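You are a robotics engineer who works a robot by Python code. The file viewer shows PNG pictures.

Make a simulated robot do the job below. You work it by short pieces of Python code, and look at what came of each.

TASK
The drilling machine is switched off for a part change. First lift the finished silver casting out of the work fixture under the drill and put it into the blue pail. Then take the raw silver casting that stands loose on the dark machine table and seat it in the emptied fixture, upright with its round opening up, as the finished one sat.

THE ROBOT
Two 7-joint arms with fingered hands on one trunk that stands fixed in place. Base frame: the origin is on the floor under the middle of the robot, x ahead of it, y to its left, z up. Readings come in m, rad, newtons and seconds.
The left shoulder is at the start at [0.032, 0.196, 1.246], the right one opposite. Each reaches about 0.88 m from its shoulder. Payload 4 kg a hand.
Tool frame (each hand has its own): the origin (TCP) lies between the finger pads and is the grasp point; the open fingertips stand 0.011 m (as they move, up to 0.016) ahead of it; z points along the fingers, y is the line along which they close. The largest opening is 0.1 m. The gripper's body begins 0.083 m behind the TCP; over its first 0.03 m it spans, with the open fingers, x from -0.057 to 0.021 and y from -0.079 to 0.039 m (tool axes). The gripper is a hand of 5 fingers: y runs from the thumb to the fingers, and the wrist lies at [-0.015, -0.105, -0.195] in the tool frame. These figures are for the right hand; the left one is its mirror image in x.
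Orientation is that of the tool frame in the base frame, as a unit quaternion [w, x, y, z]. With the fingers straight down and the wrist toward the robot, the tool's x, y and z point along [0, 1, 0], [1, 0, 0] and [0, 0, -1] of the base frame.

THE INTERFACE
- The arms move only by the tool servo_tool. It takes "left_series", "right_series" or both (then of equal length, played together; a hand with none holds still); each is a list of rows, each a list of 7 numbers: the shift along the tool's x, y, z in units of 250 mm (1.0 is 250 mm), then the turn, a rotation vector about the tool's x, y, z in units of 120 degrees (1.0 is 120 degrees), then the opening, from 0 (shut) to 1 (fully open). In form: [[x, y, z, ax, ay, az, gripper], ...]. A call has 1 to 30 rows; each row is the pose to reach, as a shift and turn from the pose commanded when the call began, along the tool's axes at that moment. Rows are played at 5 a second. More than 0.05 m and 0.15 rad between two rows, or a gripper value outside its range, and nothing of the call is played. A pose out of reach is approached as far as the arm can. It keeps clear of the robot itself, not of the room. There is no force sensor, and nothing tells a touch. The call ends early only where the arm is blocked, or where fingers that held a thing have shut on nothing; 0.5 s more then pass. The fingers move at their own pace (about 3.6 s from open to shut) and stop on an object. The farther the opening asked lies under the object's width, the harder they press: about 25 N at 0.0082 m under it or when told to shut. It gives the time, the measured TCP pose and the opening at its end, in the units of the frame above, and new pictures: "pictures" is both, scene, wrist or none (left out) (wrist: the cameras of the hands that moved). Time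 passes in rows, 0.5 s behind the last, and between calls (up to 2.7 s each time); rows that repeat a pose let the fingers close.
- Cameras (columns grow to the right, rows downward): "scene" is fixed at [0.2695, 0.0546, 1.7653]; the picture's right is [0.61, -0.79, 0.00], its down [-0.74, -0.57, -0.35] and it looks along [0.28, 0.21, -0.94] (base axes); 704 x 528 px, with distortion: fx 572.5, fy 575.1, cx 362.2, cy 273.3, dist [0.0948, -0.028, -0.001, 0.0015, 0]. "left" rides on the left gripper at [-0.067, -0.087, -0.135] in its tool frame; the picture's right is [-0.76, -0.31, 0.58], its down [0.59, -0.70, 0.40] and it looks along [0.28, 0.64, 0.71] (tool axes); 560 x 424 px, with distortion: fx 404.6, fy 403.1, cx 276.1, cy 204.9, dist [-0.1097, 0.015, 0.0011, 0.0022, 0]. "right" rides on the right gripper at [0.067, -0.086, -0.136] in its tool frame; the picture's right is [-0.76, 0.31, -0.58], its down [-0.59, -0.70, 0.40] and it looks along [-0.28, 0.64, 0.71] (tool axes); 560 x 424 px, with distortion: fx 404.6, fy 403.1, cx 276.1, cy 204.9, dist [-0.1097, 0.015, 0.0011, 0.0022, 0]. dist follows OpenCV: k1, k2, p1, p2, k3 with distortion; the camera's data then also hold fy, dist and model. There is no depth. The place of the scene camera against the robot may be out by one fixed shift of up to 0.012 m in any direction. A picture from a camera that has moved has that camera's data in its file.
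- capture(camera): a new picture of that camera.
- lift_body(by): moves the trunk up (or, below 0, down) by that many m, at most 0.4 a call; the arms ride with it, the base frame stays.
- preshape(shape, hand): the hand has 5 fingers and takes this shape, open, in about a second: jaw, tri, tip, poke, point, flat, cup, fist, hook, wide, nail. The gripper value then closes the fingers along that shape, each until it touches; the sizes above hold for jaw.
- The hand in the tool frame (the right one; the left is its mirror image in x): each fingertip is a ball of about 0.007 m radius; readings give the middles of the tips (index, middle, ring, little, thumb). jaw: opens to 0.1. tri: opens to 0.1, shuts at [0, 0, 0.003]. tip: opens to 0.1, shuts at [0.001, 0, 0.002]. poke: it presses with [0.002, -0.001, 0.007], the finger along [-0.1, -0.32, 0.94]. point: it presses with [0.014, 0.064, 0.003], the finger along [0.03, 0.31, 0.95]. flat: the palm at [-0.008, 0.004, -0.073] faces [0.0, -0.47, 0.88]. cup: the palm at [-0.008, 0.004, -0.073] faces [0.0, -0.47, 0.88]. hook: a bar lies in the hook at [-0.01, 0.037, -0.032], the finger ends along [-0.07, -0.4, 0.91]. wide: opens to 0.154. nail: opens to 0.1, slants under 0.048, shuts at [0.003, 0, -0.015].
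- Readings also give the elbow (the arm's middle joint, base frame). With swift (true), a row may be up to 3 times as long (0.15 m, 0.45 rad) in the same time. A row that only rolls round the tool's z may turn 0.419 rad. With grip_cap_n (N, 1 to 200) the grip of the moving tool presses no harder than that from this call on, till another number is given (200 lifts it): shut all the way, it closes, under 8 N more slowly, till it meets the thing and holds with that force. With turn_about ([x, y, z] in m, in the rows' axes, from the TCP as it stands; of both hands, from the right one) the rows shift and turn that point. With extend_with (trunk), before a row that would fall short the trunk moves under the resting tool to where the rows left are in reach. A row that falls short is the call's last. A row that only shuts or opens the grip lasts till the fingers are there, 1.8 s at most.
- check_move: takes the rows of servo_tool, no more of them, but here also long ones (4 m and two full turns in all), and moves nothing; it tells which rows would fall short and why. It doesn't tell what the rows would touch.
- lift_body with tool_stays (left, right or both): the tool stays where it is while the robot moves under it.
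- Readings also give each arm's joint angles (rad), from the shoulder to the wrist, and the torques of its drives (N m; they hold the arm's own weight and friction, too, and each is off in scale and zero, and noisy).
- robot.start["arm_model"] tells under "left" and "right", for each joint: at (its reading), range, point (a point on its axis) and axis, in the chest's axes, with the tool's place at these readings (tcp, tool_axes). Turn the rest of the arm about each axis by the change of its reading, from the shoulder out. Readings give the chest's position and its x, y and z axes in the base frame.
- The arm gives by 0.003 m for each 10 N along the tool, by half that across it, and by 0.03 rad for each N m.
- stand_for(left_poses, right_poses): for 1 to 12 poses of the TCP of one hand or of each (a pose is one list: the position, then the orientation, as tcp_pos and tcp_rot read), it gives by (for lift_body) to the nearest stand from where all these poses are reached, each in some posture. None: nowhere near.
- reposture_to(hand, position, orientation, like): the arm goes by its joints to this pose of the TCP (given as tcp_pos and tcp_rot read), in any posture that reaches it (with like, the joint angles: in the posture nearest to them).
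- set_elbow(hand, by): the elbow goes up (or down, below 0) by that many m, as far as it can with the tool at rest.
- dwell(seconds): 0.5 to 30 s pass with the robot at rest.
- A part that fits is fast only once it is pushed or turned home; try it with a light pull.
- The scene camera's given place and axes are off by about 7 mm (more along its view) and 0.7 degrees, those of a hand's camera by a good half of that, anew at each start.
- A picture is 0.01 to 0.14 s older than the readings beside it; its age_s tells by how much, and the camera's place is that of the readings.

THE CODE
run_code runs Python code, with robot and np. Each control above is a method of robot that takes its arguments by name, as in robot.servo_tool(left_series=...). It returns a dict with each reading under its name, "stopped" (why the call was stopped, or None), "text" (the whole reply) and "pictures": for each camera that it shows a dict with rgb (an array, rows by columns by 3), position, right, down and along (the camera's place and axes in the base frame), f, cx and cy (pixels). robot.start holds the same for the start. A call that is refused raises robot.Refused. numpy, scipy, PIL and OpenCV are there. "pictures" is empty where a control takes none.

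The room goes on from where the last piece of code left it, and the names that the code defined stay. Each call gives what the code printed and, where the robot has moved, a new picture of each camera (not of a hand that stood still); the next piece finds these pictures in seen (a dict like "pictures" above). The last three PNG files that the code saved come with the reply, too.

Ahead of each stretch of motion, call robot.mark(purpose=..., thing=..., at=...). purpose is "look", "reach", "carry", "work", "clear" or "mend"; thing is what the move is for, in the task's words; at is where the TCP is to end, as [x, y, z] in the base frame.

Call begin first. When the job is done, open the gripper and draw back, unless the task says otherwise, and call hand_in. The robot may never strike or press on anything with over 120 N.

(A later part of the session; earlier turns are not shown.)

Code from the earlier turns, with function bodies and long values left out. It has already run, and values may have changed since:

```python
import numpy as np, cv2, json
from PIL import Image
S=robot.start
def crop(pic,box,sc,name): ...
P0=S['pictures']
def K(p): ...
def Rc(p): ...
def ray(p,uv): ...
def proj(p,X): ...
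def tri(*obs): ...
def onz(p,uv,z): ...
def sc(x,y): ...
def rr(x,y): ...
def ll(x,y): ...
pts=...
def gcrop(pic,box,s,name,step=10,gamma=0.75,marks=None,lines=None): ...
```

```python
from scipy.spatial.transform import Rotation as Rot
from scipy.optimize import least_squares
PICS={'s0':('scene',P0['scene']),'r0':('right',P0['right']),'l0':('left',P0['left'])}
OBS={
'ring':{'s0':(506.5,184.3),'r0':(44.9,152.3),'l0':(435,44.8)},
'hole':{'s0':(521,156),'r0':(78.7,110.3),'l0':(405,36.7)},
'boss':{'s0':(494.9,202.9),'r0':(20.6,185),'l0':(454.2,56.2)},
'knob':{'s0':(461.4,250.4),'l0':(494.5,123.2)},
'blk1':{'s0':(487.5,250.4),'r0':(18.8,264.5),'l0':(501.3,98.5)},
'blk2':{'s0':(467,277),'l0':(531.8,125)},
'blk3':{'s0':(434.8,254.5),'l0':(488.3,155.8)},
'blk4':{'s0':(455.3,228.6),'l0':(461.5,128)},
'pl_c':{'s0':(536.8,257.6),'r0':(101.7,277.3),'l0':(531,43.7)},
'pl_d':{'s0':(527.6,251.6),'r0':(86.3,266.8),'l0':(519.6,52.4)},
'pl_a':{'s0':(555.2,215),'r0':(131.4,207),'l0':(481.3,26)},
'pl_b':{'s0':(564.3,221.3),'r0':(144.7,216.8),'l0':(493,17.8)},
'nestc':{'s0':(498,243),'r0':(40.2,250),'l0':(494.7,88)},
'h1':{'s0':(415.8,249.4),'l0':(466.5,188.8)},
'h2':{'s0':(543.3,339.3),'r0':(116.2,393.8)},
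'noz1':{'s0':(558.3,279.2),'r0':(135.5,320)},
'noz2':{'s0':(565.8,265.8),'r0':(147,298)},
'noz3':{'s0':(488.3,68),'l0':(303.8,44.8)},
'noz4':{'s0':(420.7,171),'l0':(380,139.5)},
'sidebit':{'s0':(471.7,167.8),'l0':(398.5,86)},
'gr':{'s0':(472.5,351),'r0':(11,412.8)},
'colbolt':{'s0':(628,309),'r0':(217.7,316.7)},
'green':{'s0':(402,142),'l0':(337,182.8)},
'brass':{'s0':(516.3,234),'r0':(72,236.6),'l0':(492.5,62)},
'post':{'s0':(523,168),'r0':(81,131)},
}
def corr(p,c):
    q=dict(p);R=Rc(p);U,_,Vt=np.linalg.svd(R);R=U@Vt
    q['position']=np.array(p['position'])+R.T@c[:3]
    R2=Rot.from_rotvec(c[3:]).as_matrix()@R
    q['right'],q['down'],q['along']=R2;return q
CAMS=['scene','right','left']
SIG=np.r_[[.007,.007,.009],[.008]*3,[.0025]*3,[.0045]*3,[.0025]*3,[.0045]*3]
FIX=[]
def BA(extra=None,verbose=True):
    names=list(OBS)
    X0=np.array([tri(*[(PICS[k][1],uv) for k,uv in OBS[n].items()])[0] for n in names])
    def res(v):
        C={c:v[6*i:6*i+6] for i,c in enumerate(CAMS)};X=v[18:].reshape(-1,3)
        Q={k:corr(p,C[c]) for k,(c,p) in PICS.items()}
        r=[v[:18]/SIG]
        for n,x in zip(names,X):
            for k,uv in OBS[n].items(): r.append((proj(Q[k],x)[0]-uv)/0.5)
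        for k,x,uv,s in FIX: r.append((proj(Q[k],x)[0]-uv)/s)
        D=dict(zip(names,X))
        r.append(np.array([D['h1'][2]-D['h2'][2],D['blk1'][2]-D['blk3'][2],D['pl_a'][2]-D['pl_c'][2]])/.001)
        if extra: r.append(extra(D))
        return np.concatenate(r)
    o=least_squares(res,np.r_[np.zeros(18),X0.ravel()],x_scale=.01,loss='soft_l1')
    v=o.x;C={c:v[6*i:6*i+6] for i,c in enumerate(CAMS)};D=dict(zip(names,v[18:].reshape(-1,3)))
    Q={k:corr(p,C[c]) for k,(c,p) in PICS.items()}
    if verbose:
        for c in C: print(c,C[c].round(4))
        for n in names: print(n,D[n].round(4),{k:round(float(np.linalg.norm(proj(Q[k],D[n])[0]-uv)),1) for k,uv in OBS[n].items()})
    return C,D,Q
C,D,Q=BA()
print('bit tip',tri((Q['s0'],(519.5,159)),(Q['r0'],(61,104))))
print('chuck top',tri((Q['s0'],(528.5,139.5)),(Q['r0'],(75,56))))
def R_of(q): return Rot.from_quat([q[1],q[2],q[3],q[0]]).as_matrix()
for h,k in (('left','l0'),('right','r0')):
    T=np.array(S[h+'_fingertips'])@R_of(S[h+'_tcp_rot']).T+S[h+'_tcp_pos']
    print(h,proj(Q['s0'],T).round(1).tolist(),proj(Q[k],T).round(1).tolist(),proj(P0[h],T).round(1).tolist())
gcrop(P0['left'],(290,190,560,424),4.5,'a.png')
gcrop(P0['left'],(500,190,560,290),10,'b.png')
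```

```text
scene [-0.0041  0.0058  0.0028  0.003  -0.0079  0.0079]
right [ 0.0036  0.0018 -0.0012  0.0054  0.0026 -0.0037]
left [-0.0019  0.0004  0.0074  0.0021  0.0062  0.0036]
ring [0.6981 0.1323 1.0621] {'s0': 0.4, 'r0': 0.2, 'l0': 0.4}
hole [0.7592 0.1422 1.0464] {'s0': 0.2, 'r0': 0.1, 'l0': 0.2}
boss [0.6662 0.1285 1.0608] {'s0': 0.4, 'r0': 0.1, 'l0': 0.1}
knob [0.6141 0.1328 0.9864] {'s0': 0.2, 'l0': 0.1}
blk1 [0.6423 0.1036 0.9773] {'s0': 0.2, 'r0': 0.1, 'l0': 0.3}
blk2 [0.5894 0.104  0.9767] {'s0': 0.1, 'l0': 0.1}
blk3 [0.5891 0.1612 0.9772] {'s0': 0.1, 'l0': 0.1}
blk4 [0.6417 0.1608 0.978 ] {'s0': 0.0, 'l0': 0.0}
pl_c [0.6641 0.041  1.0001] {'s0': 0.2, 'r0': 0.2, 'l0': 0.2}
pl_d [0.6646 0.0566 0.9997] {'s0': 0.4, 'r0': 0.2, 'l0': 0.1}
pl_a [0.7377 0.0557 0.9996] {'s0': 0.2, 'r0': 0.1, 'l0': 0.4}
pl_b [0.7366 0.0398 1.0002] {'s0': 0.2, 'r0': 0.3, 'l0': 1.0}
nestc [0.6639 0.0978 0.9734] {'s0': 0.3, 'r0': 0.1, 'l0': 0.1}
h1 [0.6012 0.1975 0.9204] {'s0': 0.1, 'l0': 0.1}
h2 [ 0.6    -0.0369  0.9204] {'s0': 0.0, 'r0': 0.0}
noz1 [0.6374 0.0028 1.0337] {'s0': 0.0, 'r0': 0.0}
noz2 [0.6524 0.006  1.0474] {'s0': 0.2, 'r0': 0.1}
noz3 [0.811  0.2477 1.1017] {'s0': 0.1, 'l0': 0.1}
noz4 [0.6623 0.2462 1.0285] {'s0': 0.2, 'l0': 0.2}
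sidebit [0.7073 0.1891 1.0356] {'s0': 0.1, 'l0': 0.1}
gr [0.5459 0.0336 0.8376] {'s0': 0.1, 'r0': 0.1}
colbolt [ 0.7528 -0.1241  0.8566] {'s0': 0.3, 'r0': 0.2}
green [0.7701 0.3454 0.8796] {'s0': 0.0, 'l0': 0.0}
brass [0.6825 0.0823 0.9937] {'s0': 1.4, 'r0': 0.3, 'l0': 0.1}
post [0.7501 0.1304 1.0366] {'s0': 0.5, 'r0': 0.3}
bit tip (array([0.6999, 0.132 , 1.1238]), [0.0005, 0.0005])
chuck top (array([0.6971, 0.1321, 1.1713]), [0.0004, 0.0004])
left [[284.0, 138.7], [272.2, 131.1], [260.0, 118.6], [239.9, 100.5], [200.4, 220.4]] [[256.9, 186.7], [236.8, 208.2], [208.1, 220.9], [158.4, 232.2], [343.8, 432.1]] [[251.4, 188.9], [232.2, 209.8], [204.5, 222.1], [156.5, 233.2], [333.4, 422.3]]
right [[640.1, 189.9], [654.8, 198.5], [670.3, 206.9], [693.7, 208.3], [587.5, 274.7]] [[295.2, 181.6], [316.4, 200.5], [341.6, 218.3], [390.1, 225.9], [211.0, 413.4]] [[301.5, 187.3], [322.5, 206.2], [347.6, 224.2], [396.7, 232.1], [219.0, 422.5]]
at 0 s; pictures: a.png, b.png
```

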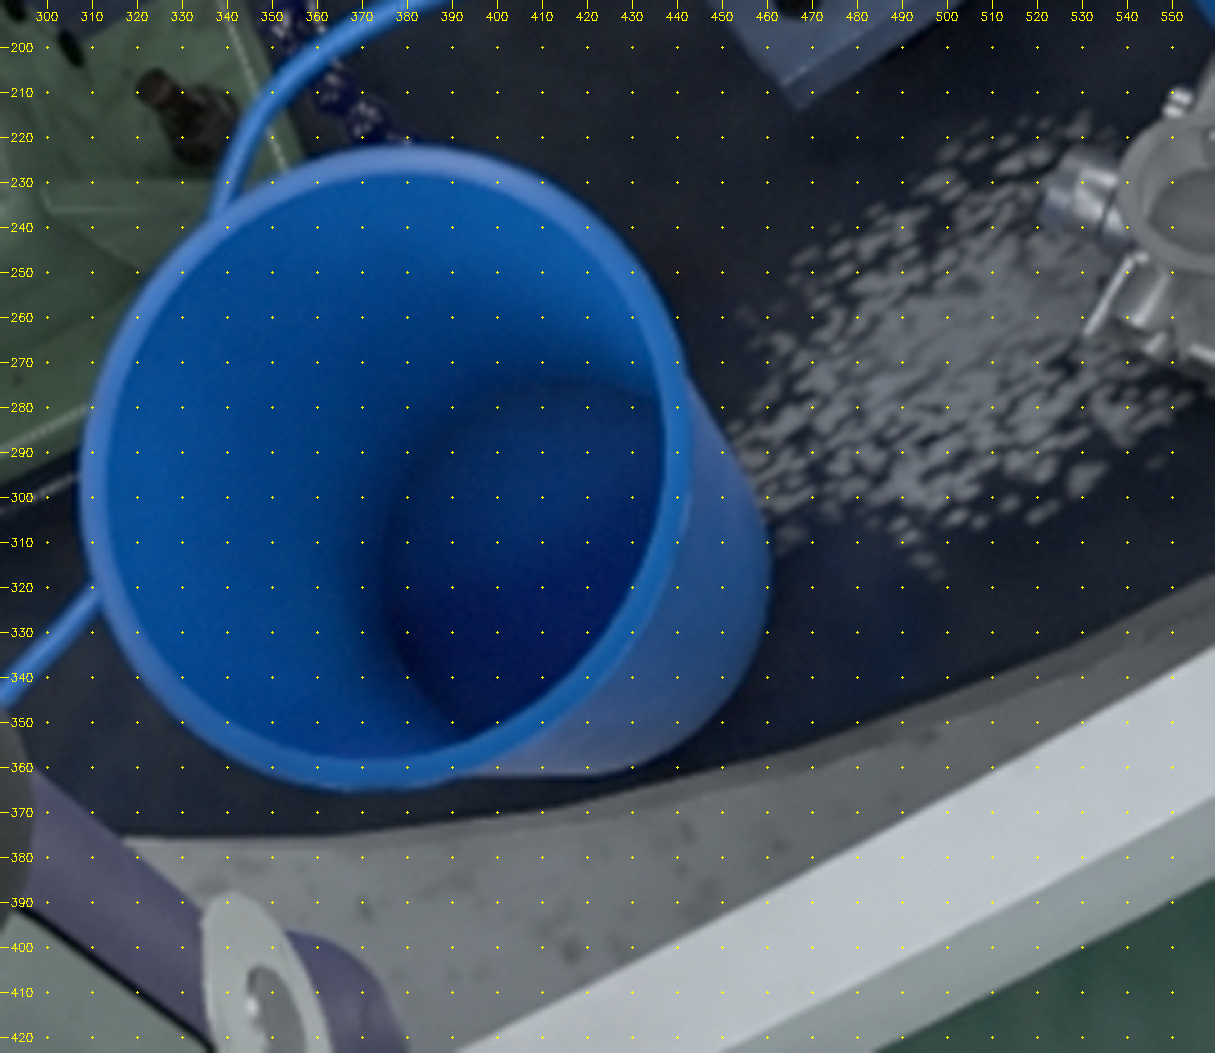

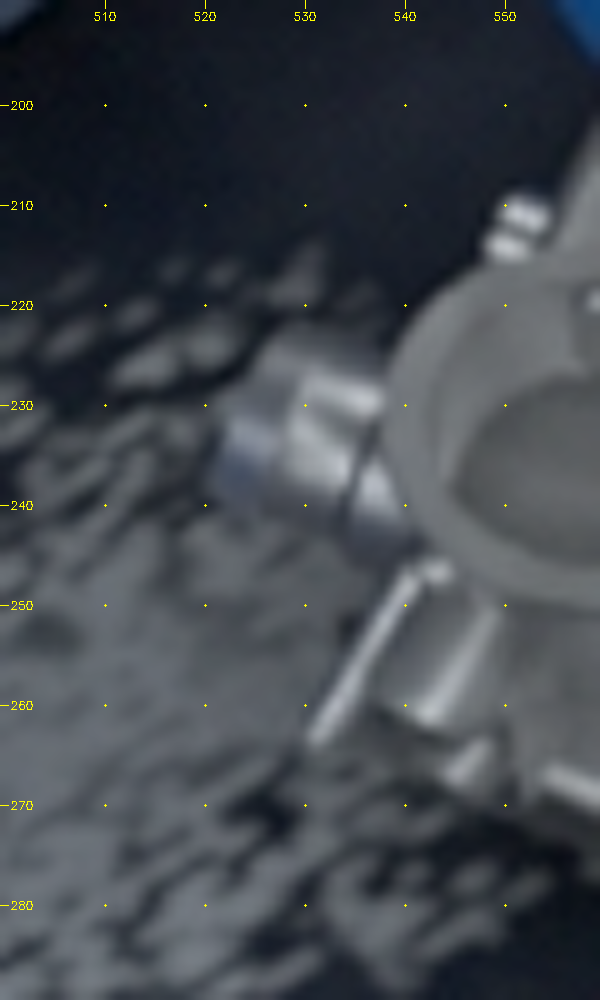

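```python
def circ(c,r,n=60):
    t=np.linspace(0,2*np.pi,n);return np.c_[c[0]+r*np.cos(t),c[1]+r*np.sin(t),np.full(n,c[2])]
def fitcirc(obs,x0,fixz=None):
    def res(v):
        z=v[2] if fixz is None else fixz
        r=[]
        for p,uvs in obs:
            for uv in uvs:
                o,d=ray(p,uv);X=o+d*(z-o[2])/d[2];r.append(np.hypot(*(X[:2]-v[:2]))-v[3])
        r.append(v[2]-z)
        return r
    o=least_squares(res,x0,x_scale=.01);return o.x.round(4),np.abs(o.fun).max().round(4)
pail=fitcirc([(Q['s0'],[(251,210),(310,159.6),(362,208),(305,259.5),(270,174),(340,168)]),(Q['l0'],[(307,297),(381,221.6),(443.2,290),(372,365.3),(336,238.5)])],[.55,.3,1,.08]);print('pail rim',pail)
print('pail bottom',fitcirc([(Q['s0'],[(314,283.5),(290,275),(340,274),(348,263)]),(Q['l0'],[(461,317),(420,361.5),(450,346),(440,355)])],[.55,.3,.84,.06]))
print('raw ring',fitcirc([(Q['s0'],[(385.3,320),(399.5,306.2),(413.3,320),(399,333.6)]),(Q['l0'],[(538,232),(550,249.3),(549,216.5),(541,223),(542,243)])],[.48,.13,.92,.022]))
print('fin ring',fitcirc([(Q['s0'],[(490.5,184),(506,170),(522.5,184),(506,198.3)]),(Q['r0'],[(14.4,150),(43,126.8),(75.5,153),(46,177.8)]),(Q['l0'],[(415.3,49),(440,30),(454.3,40),(430,59.6)])],[.7,.13,1.06,.022]))
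for z in(.915,.925): print('raw boss',onz(Q['s0'],(420.4,321.6),z),onz(Q['s0'],(399.4,320),z))
# hose: match by epipolar
hs=[(440,325),(440,300),(437,280),(428,253),(418,231),(404,208),(390,189.5),(376,173.5),(360,167.3),(342,167.5)]
hl=np.array([(337,238),(344,219),(352,208),(362,200),(380,190),(400,182),(420,175),(440,168.5),(460,164),(480,161.3),(500,160),(520,160.3),(535,163.5),(545,170),(553,180),(559,190)],float)
hl=np.concatenate([np.linspace(a,b,10) for a,b in zip(hl[:-1],hl[1:])])
for u in hs:
    r=[tri((Q['s0'],u),(Q['l0'],v)) for v in hl];e=np.array([x[1][0] for x in r])
    print(u,[ (r[i][0].tolist(),hl[i].round().tolist()) for i in range(1,len(e)-1) if e[i]<e[i-1] and e[i]<=e[i+1] and e[i]<.001][::2])
gcrop(P0['scene'],(150,60,310,260),5,'a.png',marks=proj(Q['s0'],np.array(S['left_fingertips'])@R_of(S['left_tcp_rot']).T+S['left_tcp_pos']))
T=np.array(S['right_fingertips'])@R_of(S['right_tcp_rot']).T+S['right_tcp_pos']
gcrop(P0['right'],(0,0,560,424),2.2,'b.png',step=50,marks=proj(Q['r0'],T))
T=np.array(S['left_fingertips'])@R_of(S['left_tcp_rot']).T+S['left_tcp_pos']
gcrop(P0['left'],(0,0,560,424),2.2,'c.png',step=50,marks=proj(Q['l0'],T))
```

```text
pail rim (array([0.53  , 0.3562, 0.9831, 0.0834]), np.float64(0.0014))
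pail bottom (array([0.5302, 0.355 , 0.8259, 0.0647]), np.float64(0.0004))
raw ring (array([0.4939, 0.1505, 0.9136, 0.0216]), np.float64(0.0005))
fin ring (array([0.6994, 0.1323, 1.0613, 0.022 ]), np.float64(0.0007))
raw boss [0.5112 0.1233 0.915 ] [0.4935 0.15   0.915 ]
raw boss [0.5083 0.1224 0.925 ] [0.4908 0.1489 0.925 ]
(440, 325) []
(440, 300) [([0.552, 0.1181, 0.9313], [548.0, 173.0])]
(437, 280) [([0.5608, 0.1362, 0.9707], [525.0, 161.0])]
(428, 253) [([0.5823, 0.1695, 0.984], [484.0, 161.0])]
(418, 231) [([0.5999, 0.2008, 0.9881], [451.0, 166.0])]
(404, 208) [([0.6183, 0.2398, 0.9859], [416.0, 177.0])]
(390, 189.5) [([0.6309, 0.2753, 0.9848], [387.0, 187.0])]
(376, 173.5) [([0.6466, 0.3136, 0.971], [361.0, 201.0])]
(360, 167.3) [([0.6379, 0.3387, 0.9753], [347.0, 215.0])]
(342, 167.5) [([0.6175, 0.3584, 0.9814], [339.0, 234.0])]
at 0 s; pictures: a.png, b.png, c.png
```

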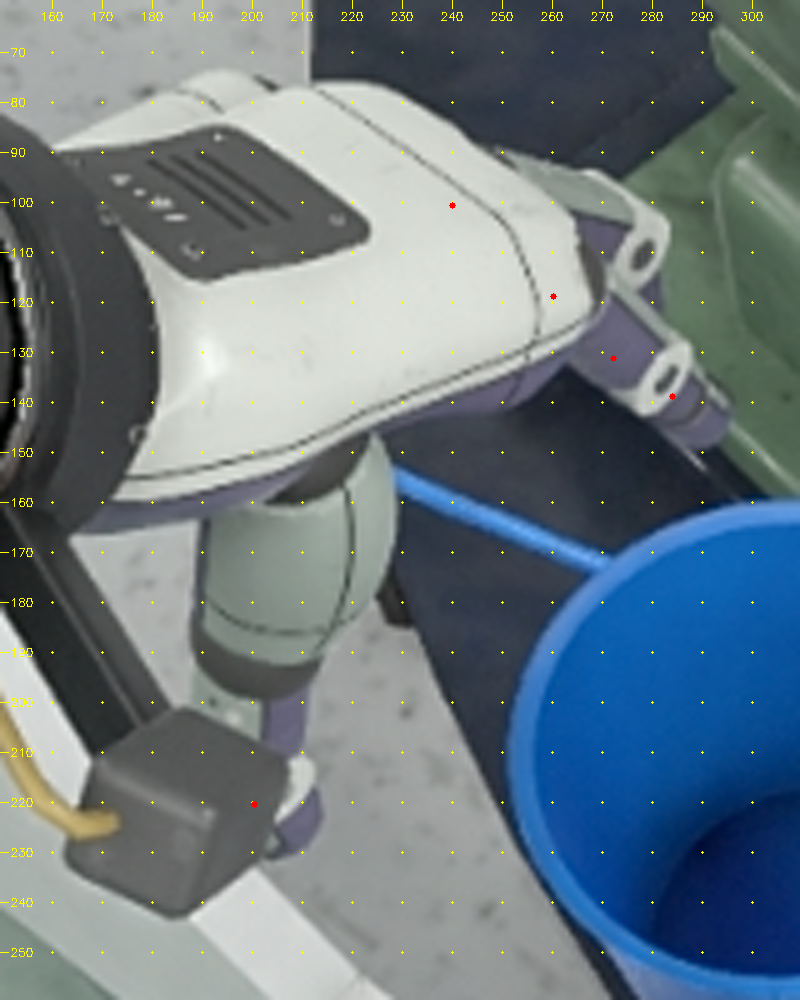

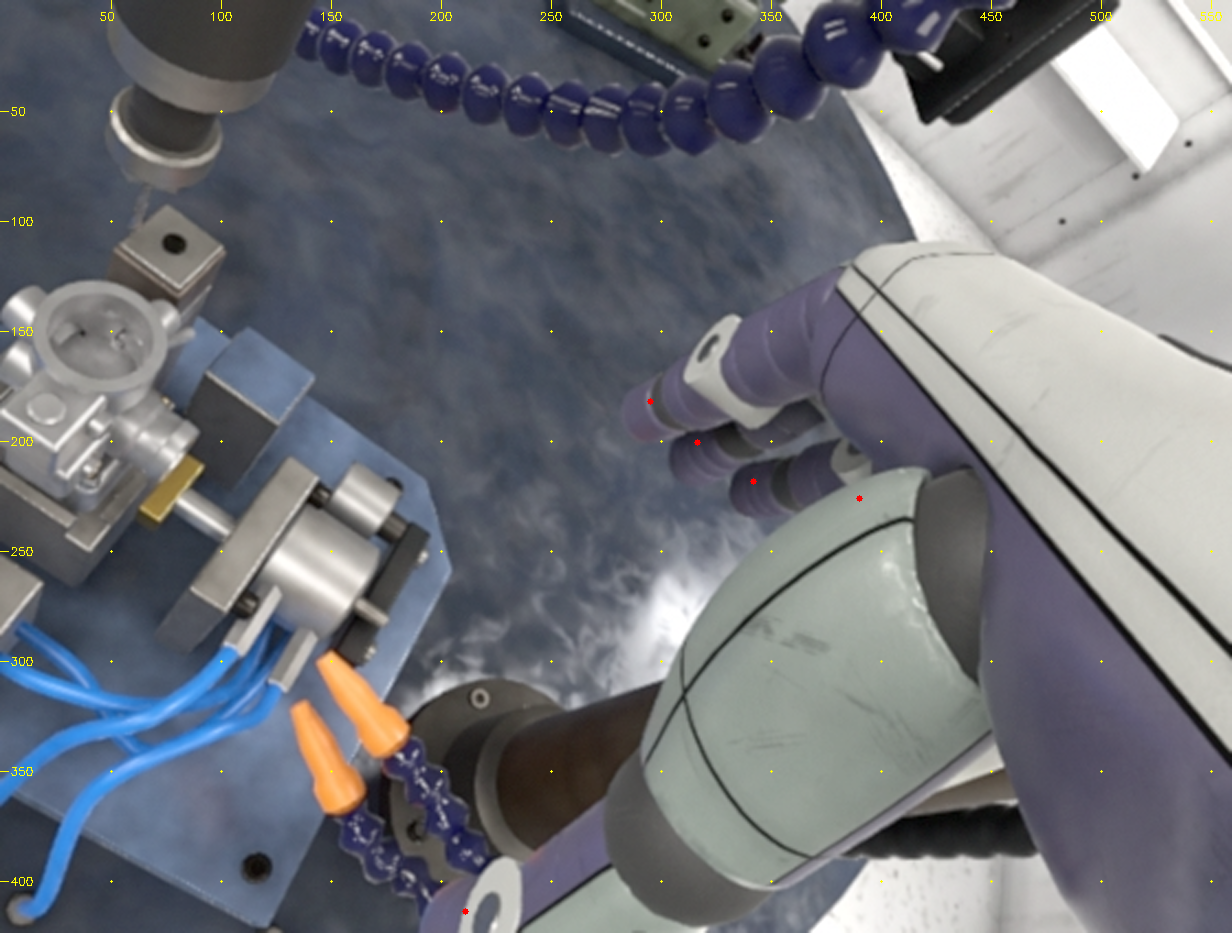

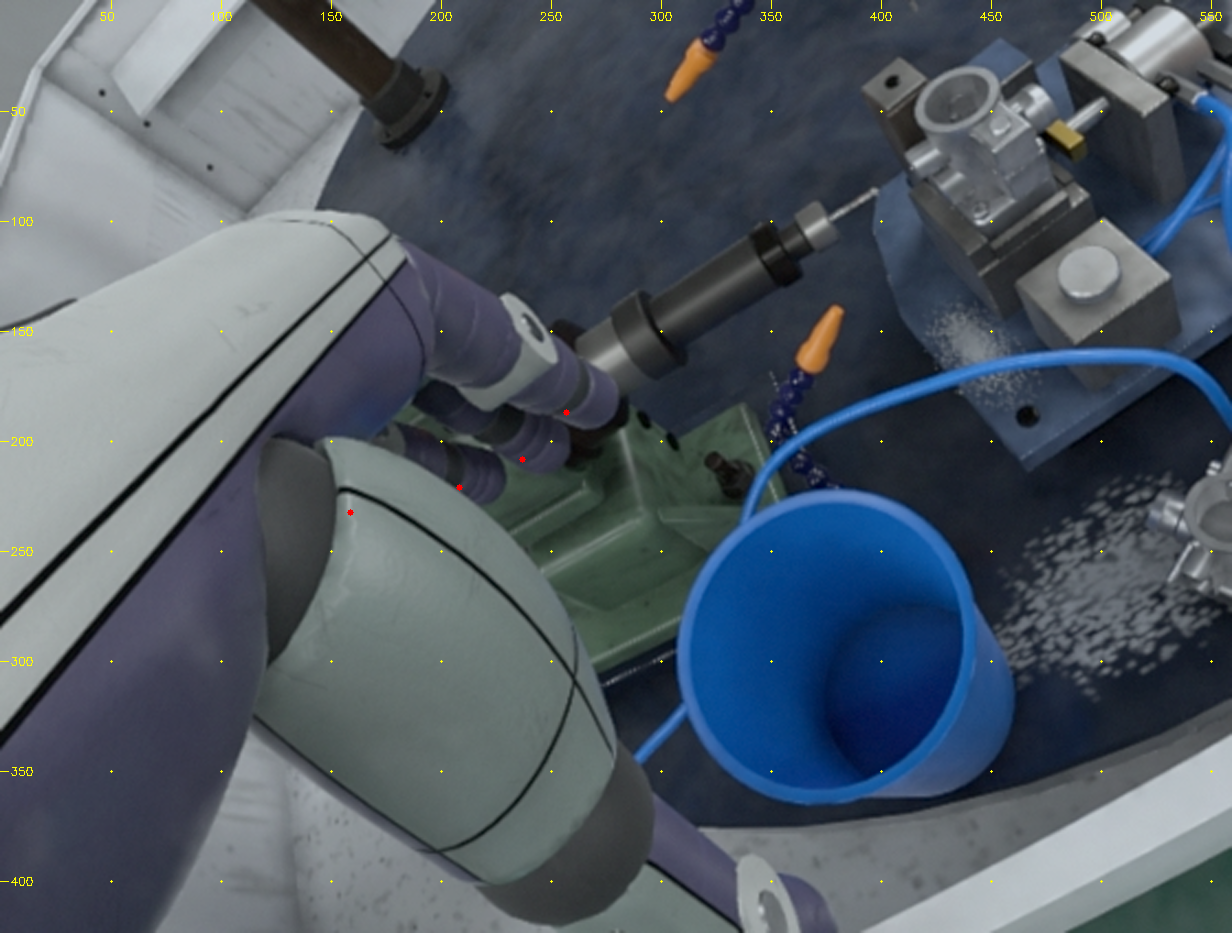

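```python
def tips(r,h): return np.array(r[h+'_fingertips'])@R_of(r[h+'_tcp_rot']).T+r[h+'_tcp_pos']
TL,TR=tips(S,'left'),tips(S,'right')
SIG=np.r_[[.008,.008,.011],[.010]*3,[.004,.004,.005],[.007]*3,[.004,.004,.005],[.007]*3]
FIX[:]=[('l0',TL[0],(266,181),3),('l0',TL[1],(245,201),3),('l0',TL[2],(216,215),3),
('r0',TR[0],(295,187),3),('r0',TR[1],(316,207),3),('r0',TR[2],(343,223),3),
('s0',TL[0],(289,143),1.5),('s0',TL[4],(206.5,224),1.5),('s0',TR[4],(586.5,277.5),1.5)]
C,D,Q=BA()
gcrop(P0['scene'],(455,160,545,250),12,'a.png',step=10)
gcrop(P0['right'],(0,115,110,260),8,'b.png',step=10)
gcrop(P0['left'],(400,20,510,135),10,'c.png',step=10,gamma=.6)
```

```text
scene [-0.0068  0.0033 -0.0058  0.0035 -0.0072  0.0082]
right [ 0.0041 -0.0007 -0.0007  0.0032  0.0046 -0.0049]
left [-0.0058  0.0032  0.0066  0.0036  0.008   0.0044]
ring [0.7038 0.1358 1.0572] {'s0': 0.4, 'r0': 0.2, 'l0': 0.4}
hole [0.7662 0.1461 1.0412] {'s0': 0.2, 'r0': 0.1, 'l0': 0.1}
boss [0.6712 0.1319 1.056 ] {'s0': 0.5, 'r0': 0.1, 'l0': 0.1}
knob [0.618  0.1363 0.9805] {'s0': 0.2, 'l0': 0.1}
blk1 [0.6467 0.1067 0.9712] {'s0': 0.2, 'r0': 0.1, 'l0': 0.3}
blk2 [0.5928 0.107  0.9706] {'s0': 0.1, 'l0': 0.1}
blk3 [0.5925 0.1652 0.9712] {'s0': 0.1, 'l0': 0.0}
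blk4 [0.6461 0.1649 0.9719] {'s0': 0.1, 'l0': 0.0}
pl_c [0.6692 0.0428 0.994 ] {'s0': 0.2, 'r0': 0.2, 'l0': 0.3}
pl_d [0.6696 0.0588 0.9937] {'s0': 0.4, 'r0': 0.2, 'l0': 0.0}
pl_a [0.7442 0.0579 0.9934] {'s0': 0.2, 'r0': 0.1, 'l0': 0.4}
pl_b [0.7431 0.0417 0.9939] {'s0': 0.2, 'r0': 0.3, 'l0': 0.9}
nestc [0.6688 0.1008 0.9671] {'s0': 0.3, 'r0': 0.1, 'l0': 0.1}
h1 [0.6049 0.2023 0.913 ] {'s0': 0.1, 'l0': 0.1}
h2 [ 0.6038 -0.0365  0.913 ] {'s0': 0.1, 'r0': 0.1}
noz1 [0.6415 0.004  1.0293] {'s0': 0.0, 'r0': 0.0}
noz2 [0.6567 0.0073 1.0436] {'s0': 0.2, 'r0': 0.1}
noz3 [0.8188 0.2536 1.0975] {'s0': 0.1, 'l0': 0.1}
noz4 [0.667  0.2518 1.0233] {'s0': 0.1, 'l0': 0.1}
sidebit [0.713  0.1938 1.0304] {'s0': 0.0, 'l0': 0.0}
gr [0.5487 0.0355 0.828 ] {'s0': 0.0, 'r0': 0.0}
colbolt [ 0.7607 -0.1258  0.8454] {'s0': 0.2, 'r0': 0.2}
green [0.7771 0.3534 0.871 ] {'s0': 0.1, 'l0': 0.1}
brass [0.6878 0.085  0.9876] {'s0': 1.3, 'r0': 0.3, 'l0': 0.1}
post [0.7569 0.1341 1.0312] {'s0': 0.4, 'r0': 0.3}
at 0 s; pictures: a.png, b.png, c.png
```

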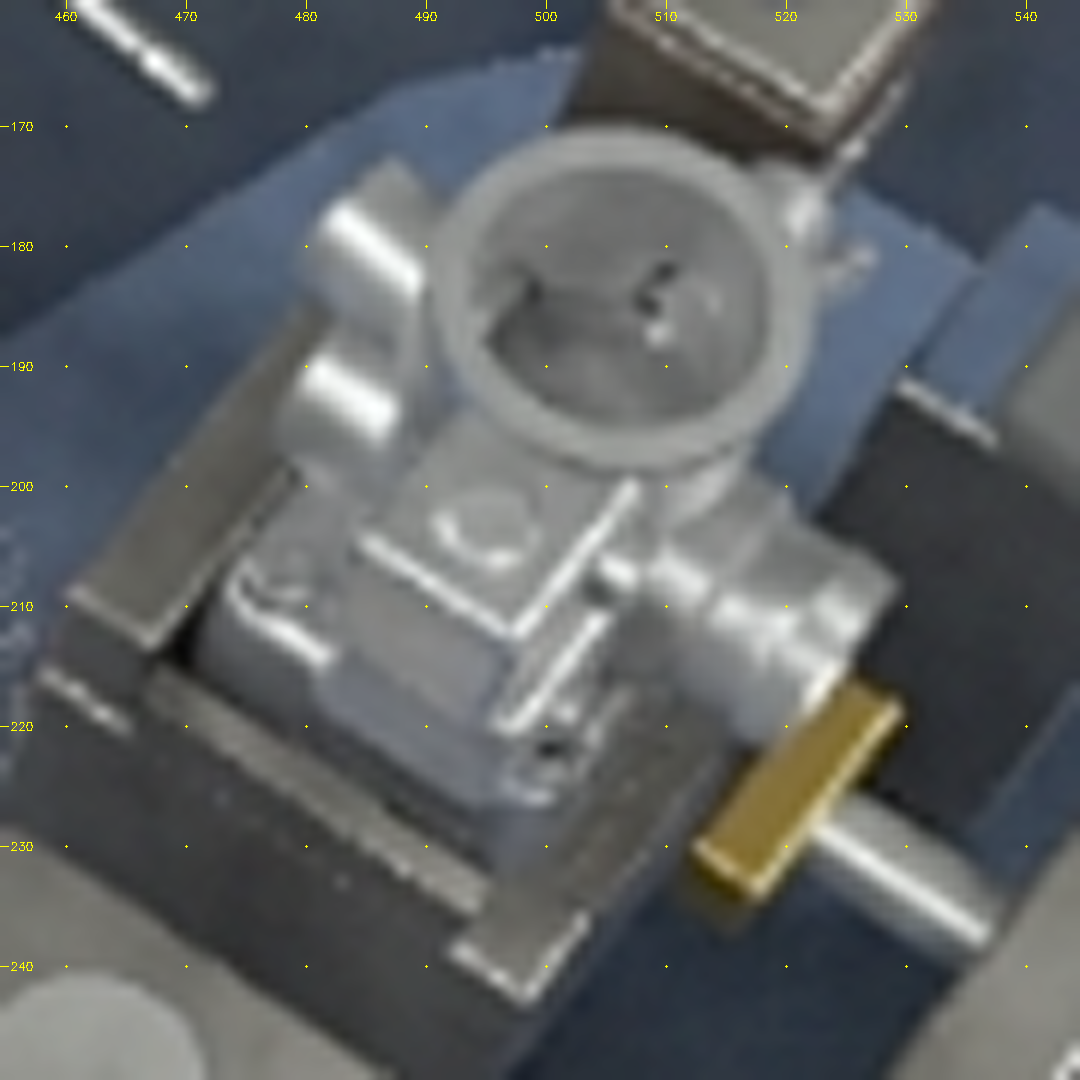

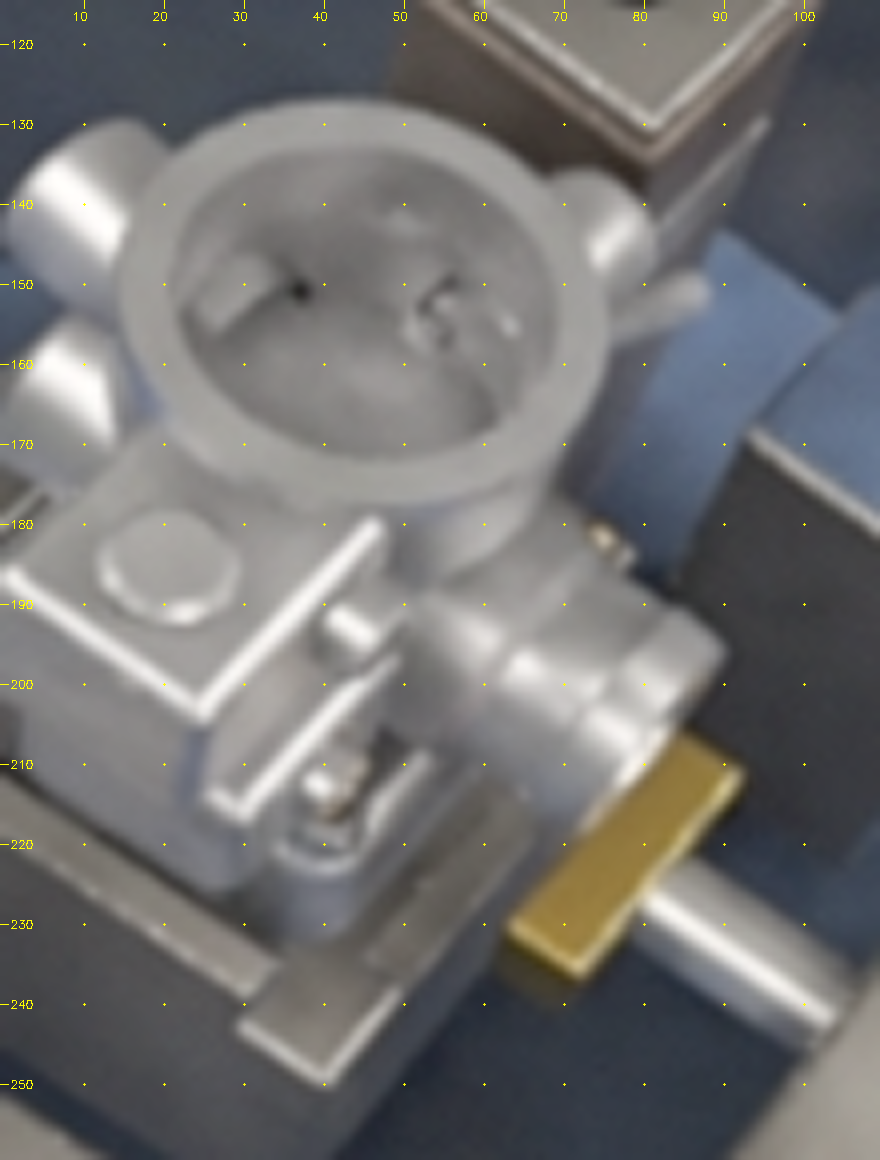

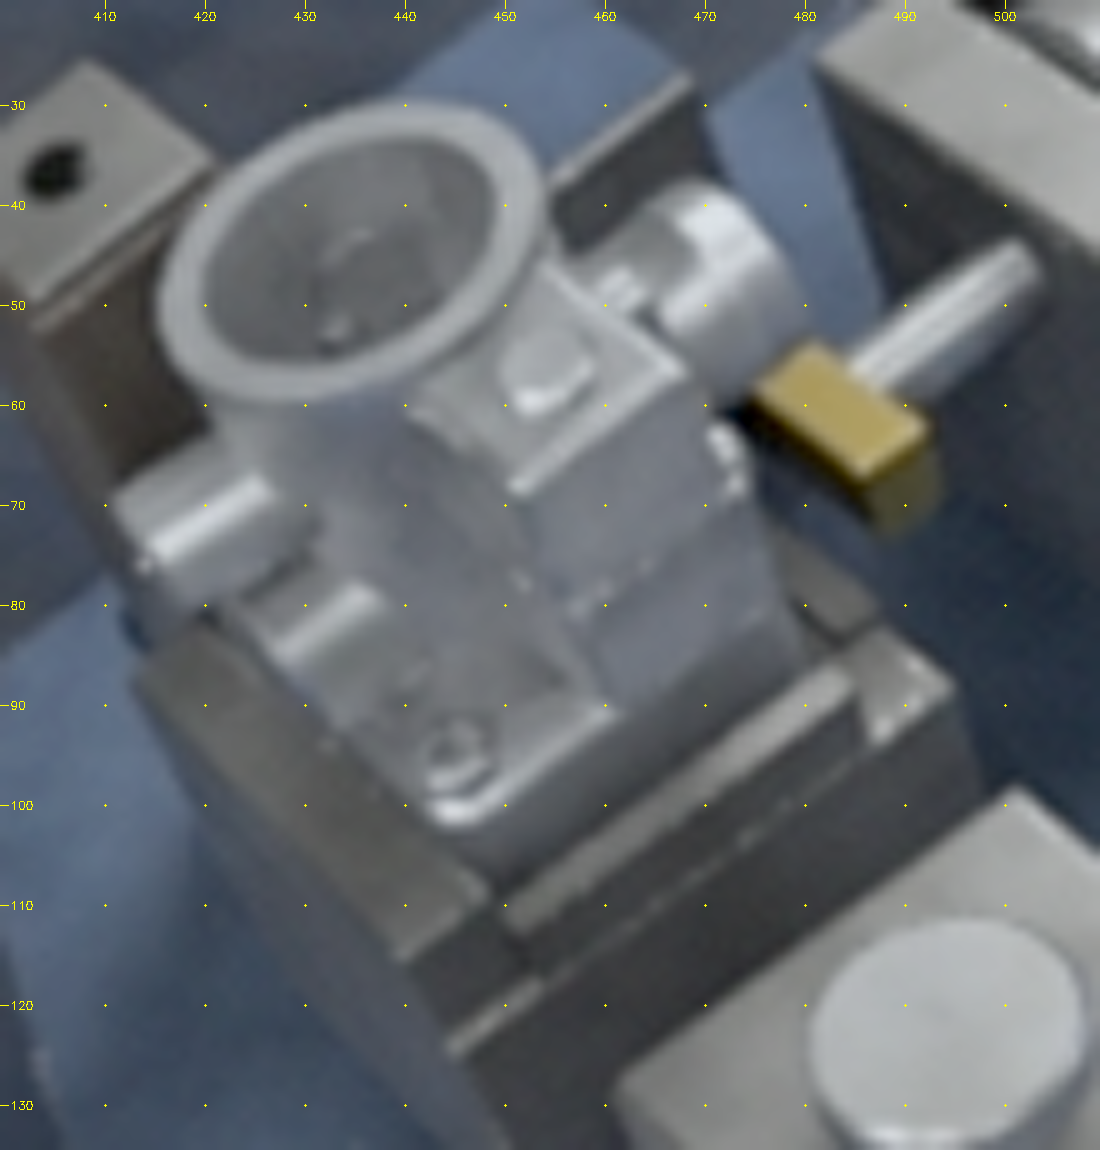

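```python
O=D['ring'].copy()
def T3(**k): 
    X,e=tri(*[(Q[a],b) for a,b in k.items()]);return X,(X-O).round(4),max(e)
F={'blkTR':dict(s0=(497,212.3),r0=(24.7,203.8),l0=(467.3,56.3)),
'blkTL':dict(s0=(484.5,204.5),r0=(0,185.8),l0=(451,68.5)),
'step':dict(s0=(497,220.3),r0=(29.8,216.3),l0=(473.3,67.5)),
'screw':dict(s0=(506,207),r0=(43.5,193),l0=(461,48)),
'flangeFL':dict(s0=(474.5,209.5),l0=(444.5,101)),
'flangeblk':dict(s0=(482,214.5),l0=(460.5,91)),
'flscrewL':dict(s0=(477.5,208),l0=(445.3,95)),
'flscrewR':dict(s0=(501,220.5),r0=(41,214)),
'boss1end':dict(s0=(482,177.3),r0=(4.5,136.5),l0=(412,72)),
'boss2end':dict(s0=(480.3,190.3),r0=(6,158),l0=(426,83)),
'bigend':dict(s0=(526,213),r0=(86,202),l0=(472,38.5)),
'pin':dict(s0=(527,180.7),r0=(87.5,150)),
'rearboss':dict(s0=(521,174),r0=(76,136.5)),
'railLfo':dict(s0=(460,208.8),l0=(439.3,115.8)),
'railLfi':dict(s0=(467,213.3),l0=(448.8,109)),
'railLbo':dict(s0=(480,185.5),l0=(412.5,88)),
'floorL':dict(s0=(458,215.5),l0=(444.5,125)),
'railRfi':dict(s0=(492,238.7),r0=(29,243),l0=(487,93.8)),
'railRfo':dict(s0=(498,243),r0=(40.2,250),l0=(494.7,88)),
'railFL':dict(s0=(466.5,217),l0=(451.5,113)),
'railFR':dict(s0=(494,235.8),r0=(31.3,239),l0=(485.5,88.5)),
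'railFRi':dict(s0=(495.5,233),r0=(34.3,234.8),l0=(483,85.5)),
'bit':dict(s0=(519.5,159),r0=(61,104)),
'chuck':dict(s0=(528.5,139.5),r0=(75,56)),
'blue1':dict(s0=(529.5,191.5),r0=(93.3,169)),
'blue2':dict(r0=(126,192.5),l0=(468.5,27)),
'brassTL':dict(s0=(512.5,230),r0=(63,230.5),l0=(486,67)),
}
for k,v in F.items(): print(k,*T3(**v))
print('pail',fitcirc([(Q['s0'],[(251,210),(310,159.6),(362,208),(305,259.5),(270,174),(340,168)]),(Q['l0'],[(307,297),(381,221.6),(443.2,290),(372,365.3),(336,238.5)])],[.55,.3,1,.08]))
print('pail in',fitcirc([(Q['s0'],[(256,210),(310,164.5),(356.5,208),(305,254.5)]),(Q['l0'],[(313,297),(381,227.6),(437.5,290),(372,358.3)])],[.55,.3,1,.08]))
print('pail bottom',fitcirc([(Q['s0'],[(314,283.5),(290,275),(340,274),(348,263)]),(Q['l0'],[(461,317),(420,361.5),(450,346),(440,355)])],[.55,.3,.84,.06]))
print('raw ring',fitcirc([(Q['s0'],[(385.3,320),(399.5,306.2),(413.3,320),(399,333.6)]),(Q['l0'],[(538,232),(550,249.3),(549,216.5),(541,223),(542,243)])],[.48,.13,.92,.022]))
for u in [(440,326.5),(457.5,329.5),(472.5,351)]: print(onz(Q['s0'],u,.828))
# drill profile: circles about the axis
def drill(uvs):
    def res(v): return [np.hypot(*(onz2(Q['s0'],u,v[0])[:2]-O[:2]))-v[1] for u in uvs]
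    return least_squares(res,[1.25,.03],x_scale=.01).x.round(3)
def onz2(p,uv,z):
    o,d=ray(p,uv);return (o+d*(z-o[2])/d[2])
print(drill([(515.5,143),(528,152),(539.5,145)]),drill([(519,125),(535,139.5),(550,133)]),drill([(529,72),(565,100),(593,87)]),drill([(532,40),(580,79),(615,66)]),drill([(556,0),(620,27.5),(657,20)]))
print(os.listdir('.') if 'os' in dir() else '')
gcrop(P0['scene'],(80,150,600,528),2.5,'a.png',step=20)
gcrop(P0['scene'],(368,292,436,358),15,'b.png',step=5)
```

```text
blkTR [0.6628 0.1219 1.0521] [-0.041  -0.0139 -0.0051] 0.0008
blkTL [0.6634 0.143  1.0513] [-0.0404  0.0072 -0.0059] 0.0004
step [0.6676 0.1178 1.025 ] [-0.0362 -0.018  -0.0322] 0.0004
screw [0.6792 0.1177 1.0501] [-0.0246 -0.0181 -0.0071] 0.001
flangeFL [0.6837 0.1587 0.9868] [-0.0201  0.0229 -0.0704] 0.001
flangeblk [0.6729 0.1416 1.0011] [-0.0309  0.0058 -0.0561] 0.0022
flscrewL [0.6829 0.1551 0.9966] [-0.0209  0.0193 -0.0606] 0.0007
flscrewR [0.6831 0.1154 1.0028] [-0.0207 -0.0204 -0.0544] 0.0002
boss1end [0.7038 0.1716 1.0416] [-0.      0.0358 -0.0156] 0.0024
boss2end [0.6996 0.1652 1.017 ] [-0.0042  0.0294 -0.0402] 0.0017
bigend [0.7043 0.0917 1.0252] [ 0.0005 -0.0441 -0.032 ] 0.0017
pin [0.7447 0.1186 1.03  ] [ 0.0409 -0.0172 -0.0272] 0.0004
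rearboss [0.7361 0.1294 1.0497] [ 0.0323 -0.0064 -0.0075] 0.0007
railLfo [0.6708 0.1762 0.9862] [-0.033   0.0404 -0.071 ] 0.0002
railLfi [0.6694 0.163  0.9883] [-0.0344  0.0272 -0.0689] 0.0004
railLbo [0.7171 0.1756 1.0021] [ 0.0133  0.0398 -0.0551] 0.005
floorL [0.6713 0.1756 0.9637] [-0.0325  0.0398 -0.0935] 0.0002
railRfi [0.6687 0.1122 0.967 ] [-0.0351 -0.0236 -0.0902] 0.0002
railRfo [0.6686 0.1009 0.9672] [-0.0352 -0.0349 -0.09  ] 0.0004
railFL [0.6698 0.1617 0.9776] [-0.034   0.0259 -0.0796] 0.0
railFR [0.6695 0.1117 0.9768] [-0.0343 -0.0241 -0.0804] 0.0001
railFRi [0.6731 0.1119 0.9801] [-0.0307 -0.0239 -0.0771] 0.0003
bit [0.7064 0.1358 1.1191] [ 0.0026 -0.      0.0619] 0.0005
chuck [0.7036 0.1358 1.1675] [-0.0002 -0.      0.1103] 0.0005
blue1 [0.752  0.1083 0.9976] [ 0.0482 -0.0275 -0.0596] 0.0001
blue2 [0.7522 0.0706 0.9975] [ 0.0484 -0.0652 -0.0597] 0.0005
brassTL [0.6885 0.0944 0.987 ] [-0.0153 -0.0414 -0.0702] 0.0004
pail (array([0.5321, 0.3637, 0.9773, 0.0849]), np.float64(0.0013))
pail in (array([0.528 , 0.361 , 0.9854, 0.076 ]), np.float64(0.0006))
pail bottom (array([0.5319, 0.3624, 0.8182, 0.0658]), np.float64(0.0004))
raw ring (array([0.4953, 0.1543, 0.9072, 0.022 ]), np.float64(0.0004))
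[0.5498 0.102  0.828 ]
[0.5637 0.0757 0.828 ]
[0.5487 0.0355 0.828 ]
[1.77  0.449] [1.194 0.019] [1.285 0.034] [1.327 0.042] [1.404 0.057]
at 0 s; pictures: a.png, b.png
```

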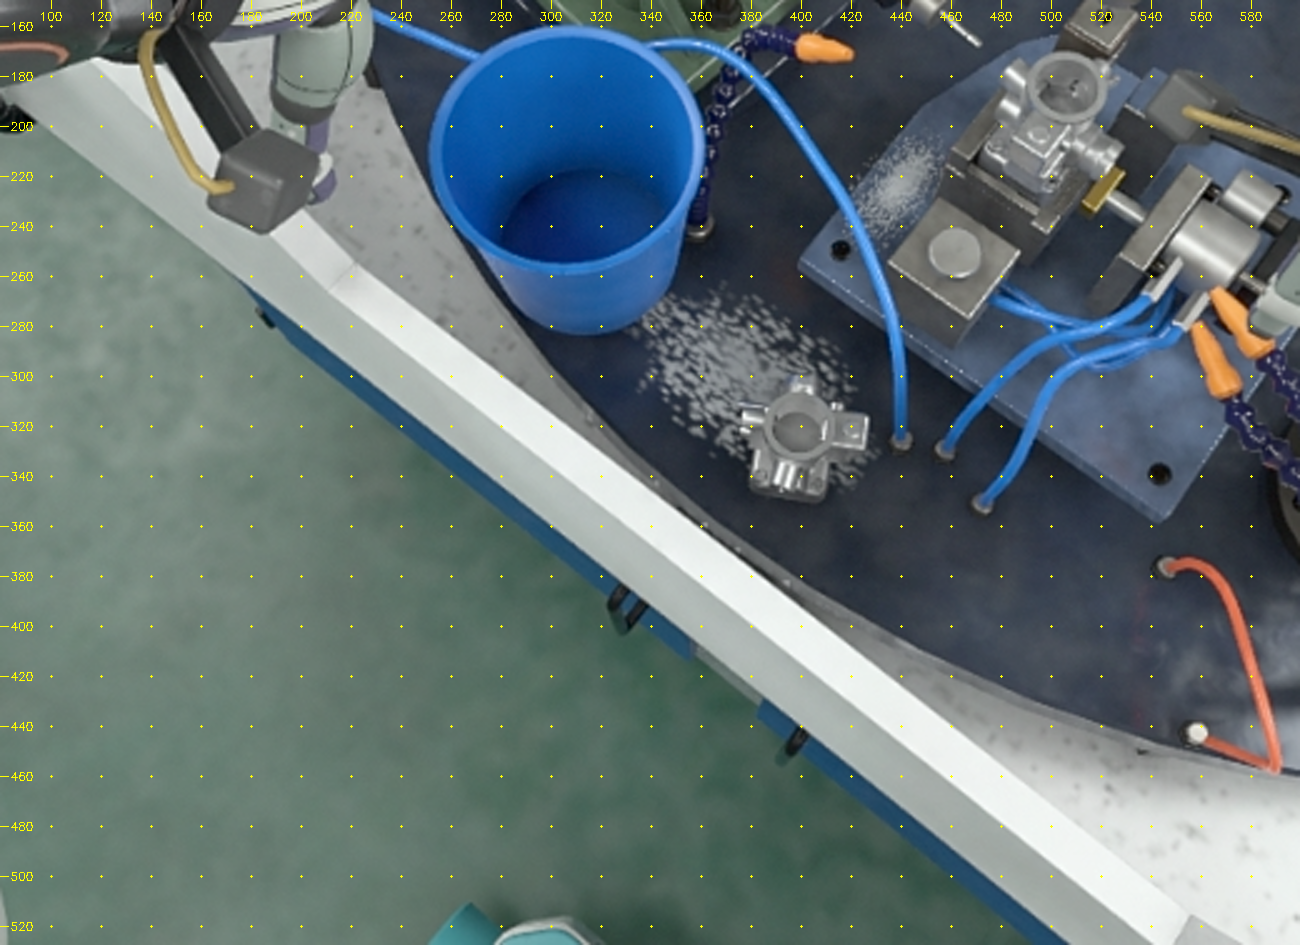

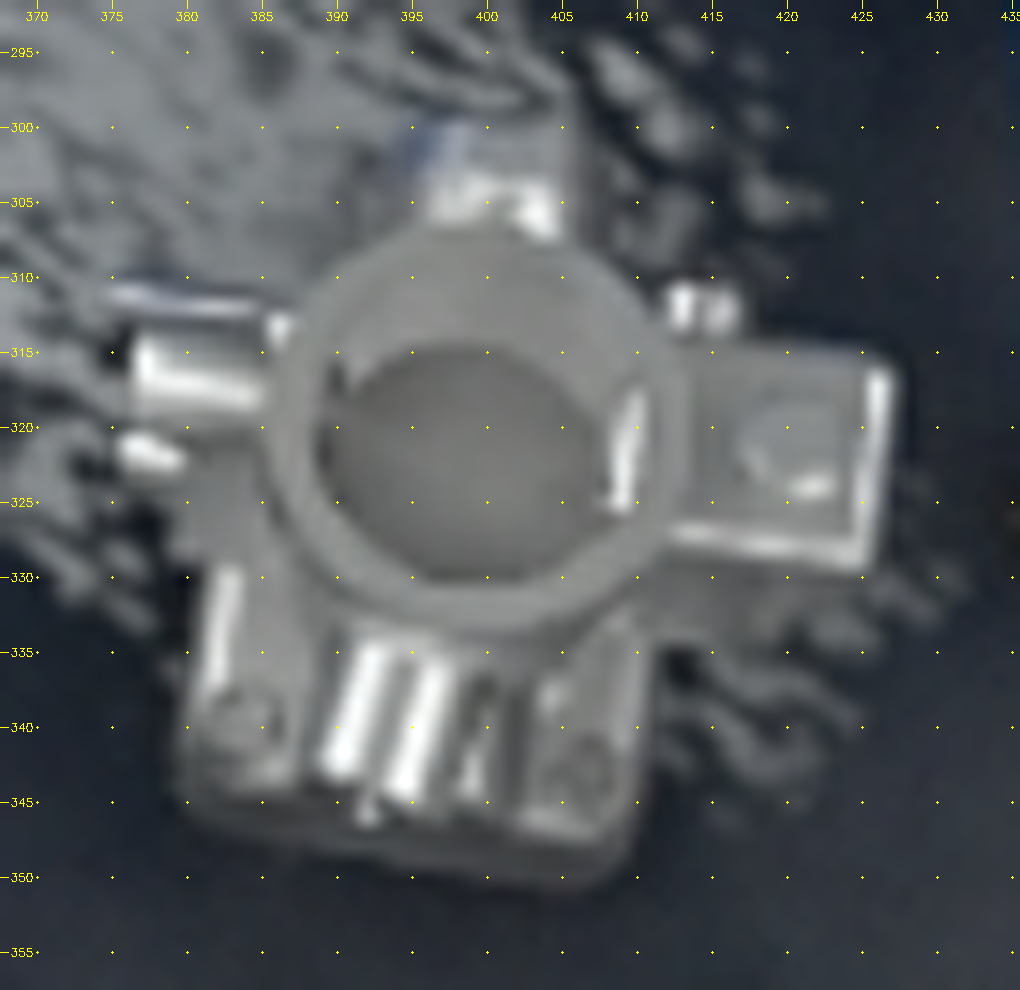

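```python
def quat(R):
    q=Rot.from_matrix(R).as_quat();return [float(q[3]),*map(float,q[:3])]
def Rg(hand,phi,th,be=0):
    R0=np.array([[0,1,0],[1,0,0],[0,0,-1.]]).T
    s=1 if hand=='left' else -1
    # lean toward little finger side; be>0 leans toward thumb side
    return Rot.from_euler('z',phi,degrees=True).as_matrix()@Rot.from_euler('y',-be,degrees=True).as_matrix()@Rot.from_euler('x',-s*th,degrees=True).as_matrix()@R0
W={'left':np.array([.015,-.105,-.195]),'right':np.array([-.015,-.105,-.195])}
RAW=np.array([.4953,.1543,.907])
for h,phi in [('left',-90),('left',-55),('left',-40),('left',0),('left',50),('left',90),('right',-90),('right',-50),('right',0)]:
    R=Rg(h,phi,40);p=O+[0,0,-.012];R2=Rg(h,phi+118,40);p2=RAW+[0,0,-.012]
    out=[]
    for ps in ([[*p,*quat(R)]],[[*p2,*quat(R2)]],[[*p,*quat(R)],[*p2,*quat(R2)]]):
        r=robot.stand_for(**{h+'_poses':[list(map(float,x)) for x in ps]});out.append(r['text'][:160])
    print(h,phi,(p+R@W[h]).round(3),(p2+R2@W[h]).round(3),out)
# rail
for a,b in [((400,399),(500,361)),((400,424),(500,395))]:
    (o1,d1),(o2,d2)=ray(Q['s0'],a),ray(Q['l0'],b)
    t=np.linalg.solve(np.c_[d1[[0,2]],-d2[[0,2]]],(o2-o1)[[0,2]]);print('rail',(o1+t[0]*d1).round(3))
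for u in [(426.8,316),(425,329.3),(412.5,327.5),(420.3,321.7)]: print(onz(Q['s0'],u,.902)-RAW)
print(onz(Q['s0'],(399.4,320),.907))
for u in [(380,343.5),(409,348)]: print(onz(Q['s0'],u,.842)-RAW)
```

```text
left -90 [0.841 0.241 1.185] [0.338 0.226 1.035] ['by: None', 'by: 0.0', 'by: None']
left -55 [0.756 0.3   1.185] [0.326 0.123 1.035] ['by: None', 'by: 0.0', 'by: None']
left -40 [0.711 0.308 1.185] [0.34  0.08  1.035] ['by: None', 'by: 0.0', 'by: None']
left 0 [0.599 0.273 1.185] [ 0.424 -0.003  1.035] ['by: -0.2', 'by: -0.2', 'by: -0.2']
left 50 [0.532 0.143 1.185] [ 5.700e-01 -1.000e-03  1.035e+00] ['by: 0.0', 'by: 0.0', 'by: 0.0']
left 90 [0.567 0.031 1.185] [0.652 0.083 1.035] ['by: -0.3', 'by: -0.2', 'by: None']
right -90 [0.567 0.241 1.185] [ 0.467 -0.016  1.035] ['by: None', 'by: 0.0', 'by: None']
right -50 [0.532 0.128 1.185] [0.583 0.006 1.035] ['by: -0.1', 'by: -0.3', 'by: -0.3']
right 0 [ 5.990e-01 -1.000e-03  1.185e+00] [0.665 0.126 1.035] ['by: -0.2', 'by: None', 'by: None']
rail [ 0.569  0.113 -0.162]
rail [0.407 0.062 0.617]
[ 0.033  -0.0299 -0.005 ]
[ 0.0138 -0.0401 -0.005 ]
[ 0.0042 -0.023  -0.005 ]
[ 0.0192 -0.0272 -0.005 ]
[0.4953 0.154  0.907 ]
[-0.0343  0.0086 -0.065 ]
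[-0.011  -0.0336 -0.065 ]
at 0 s; pictures: scene
```

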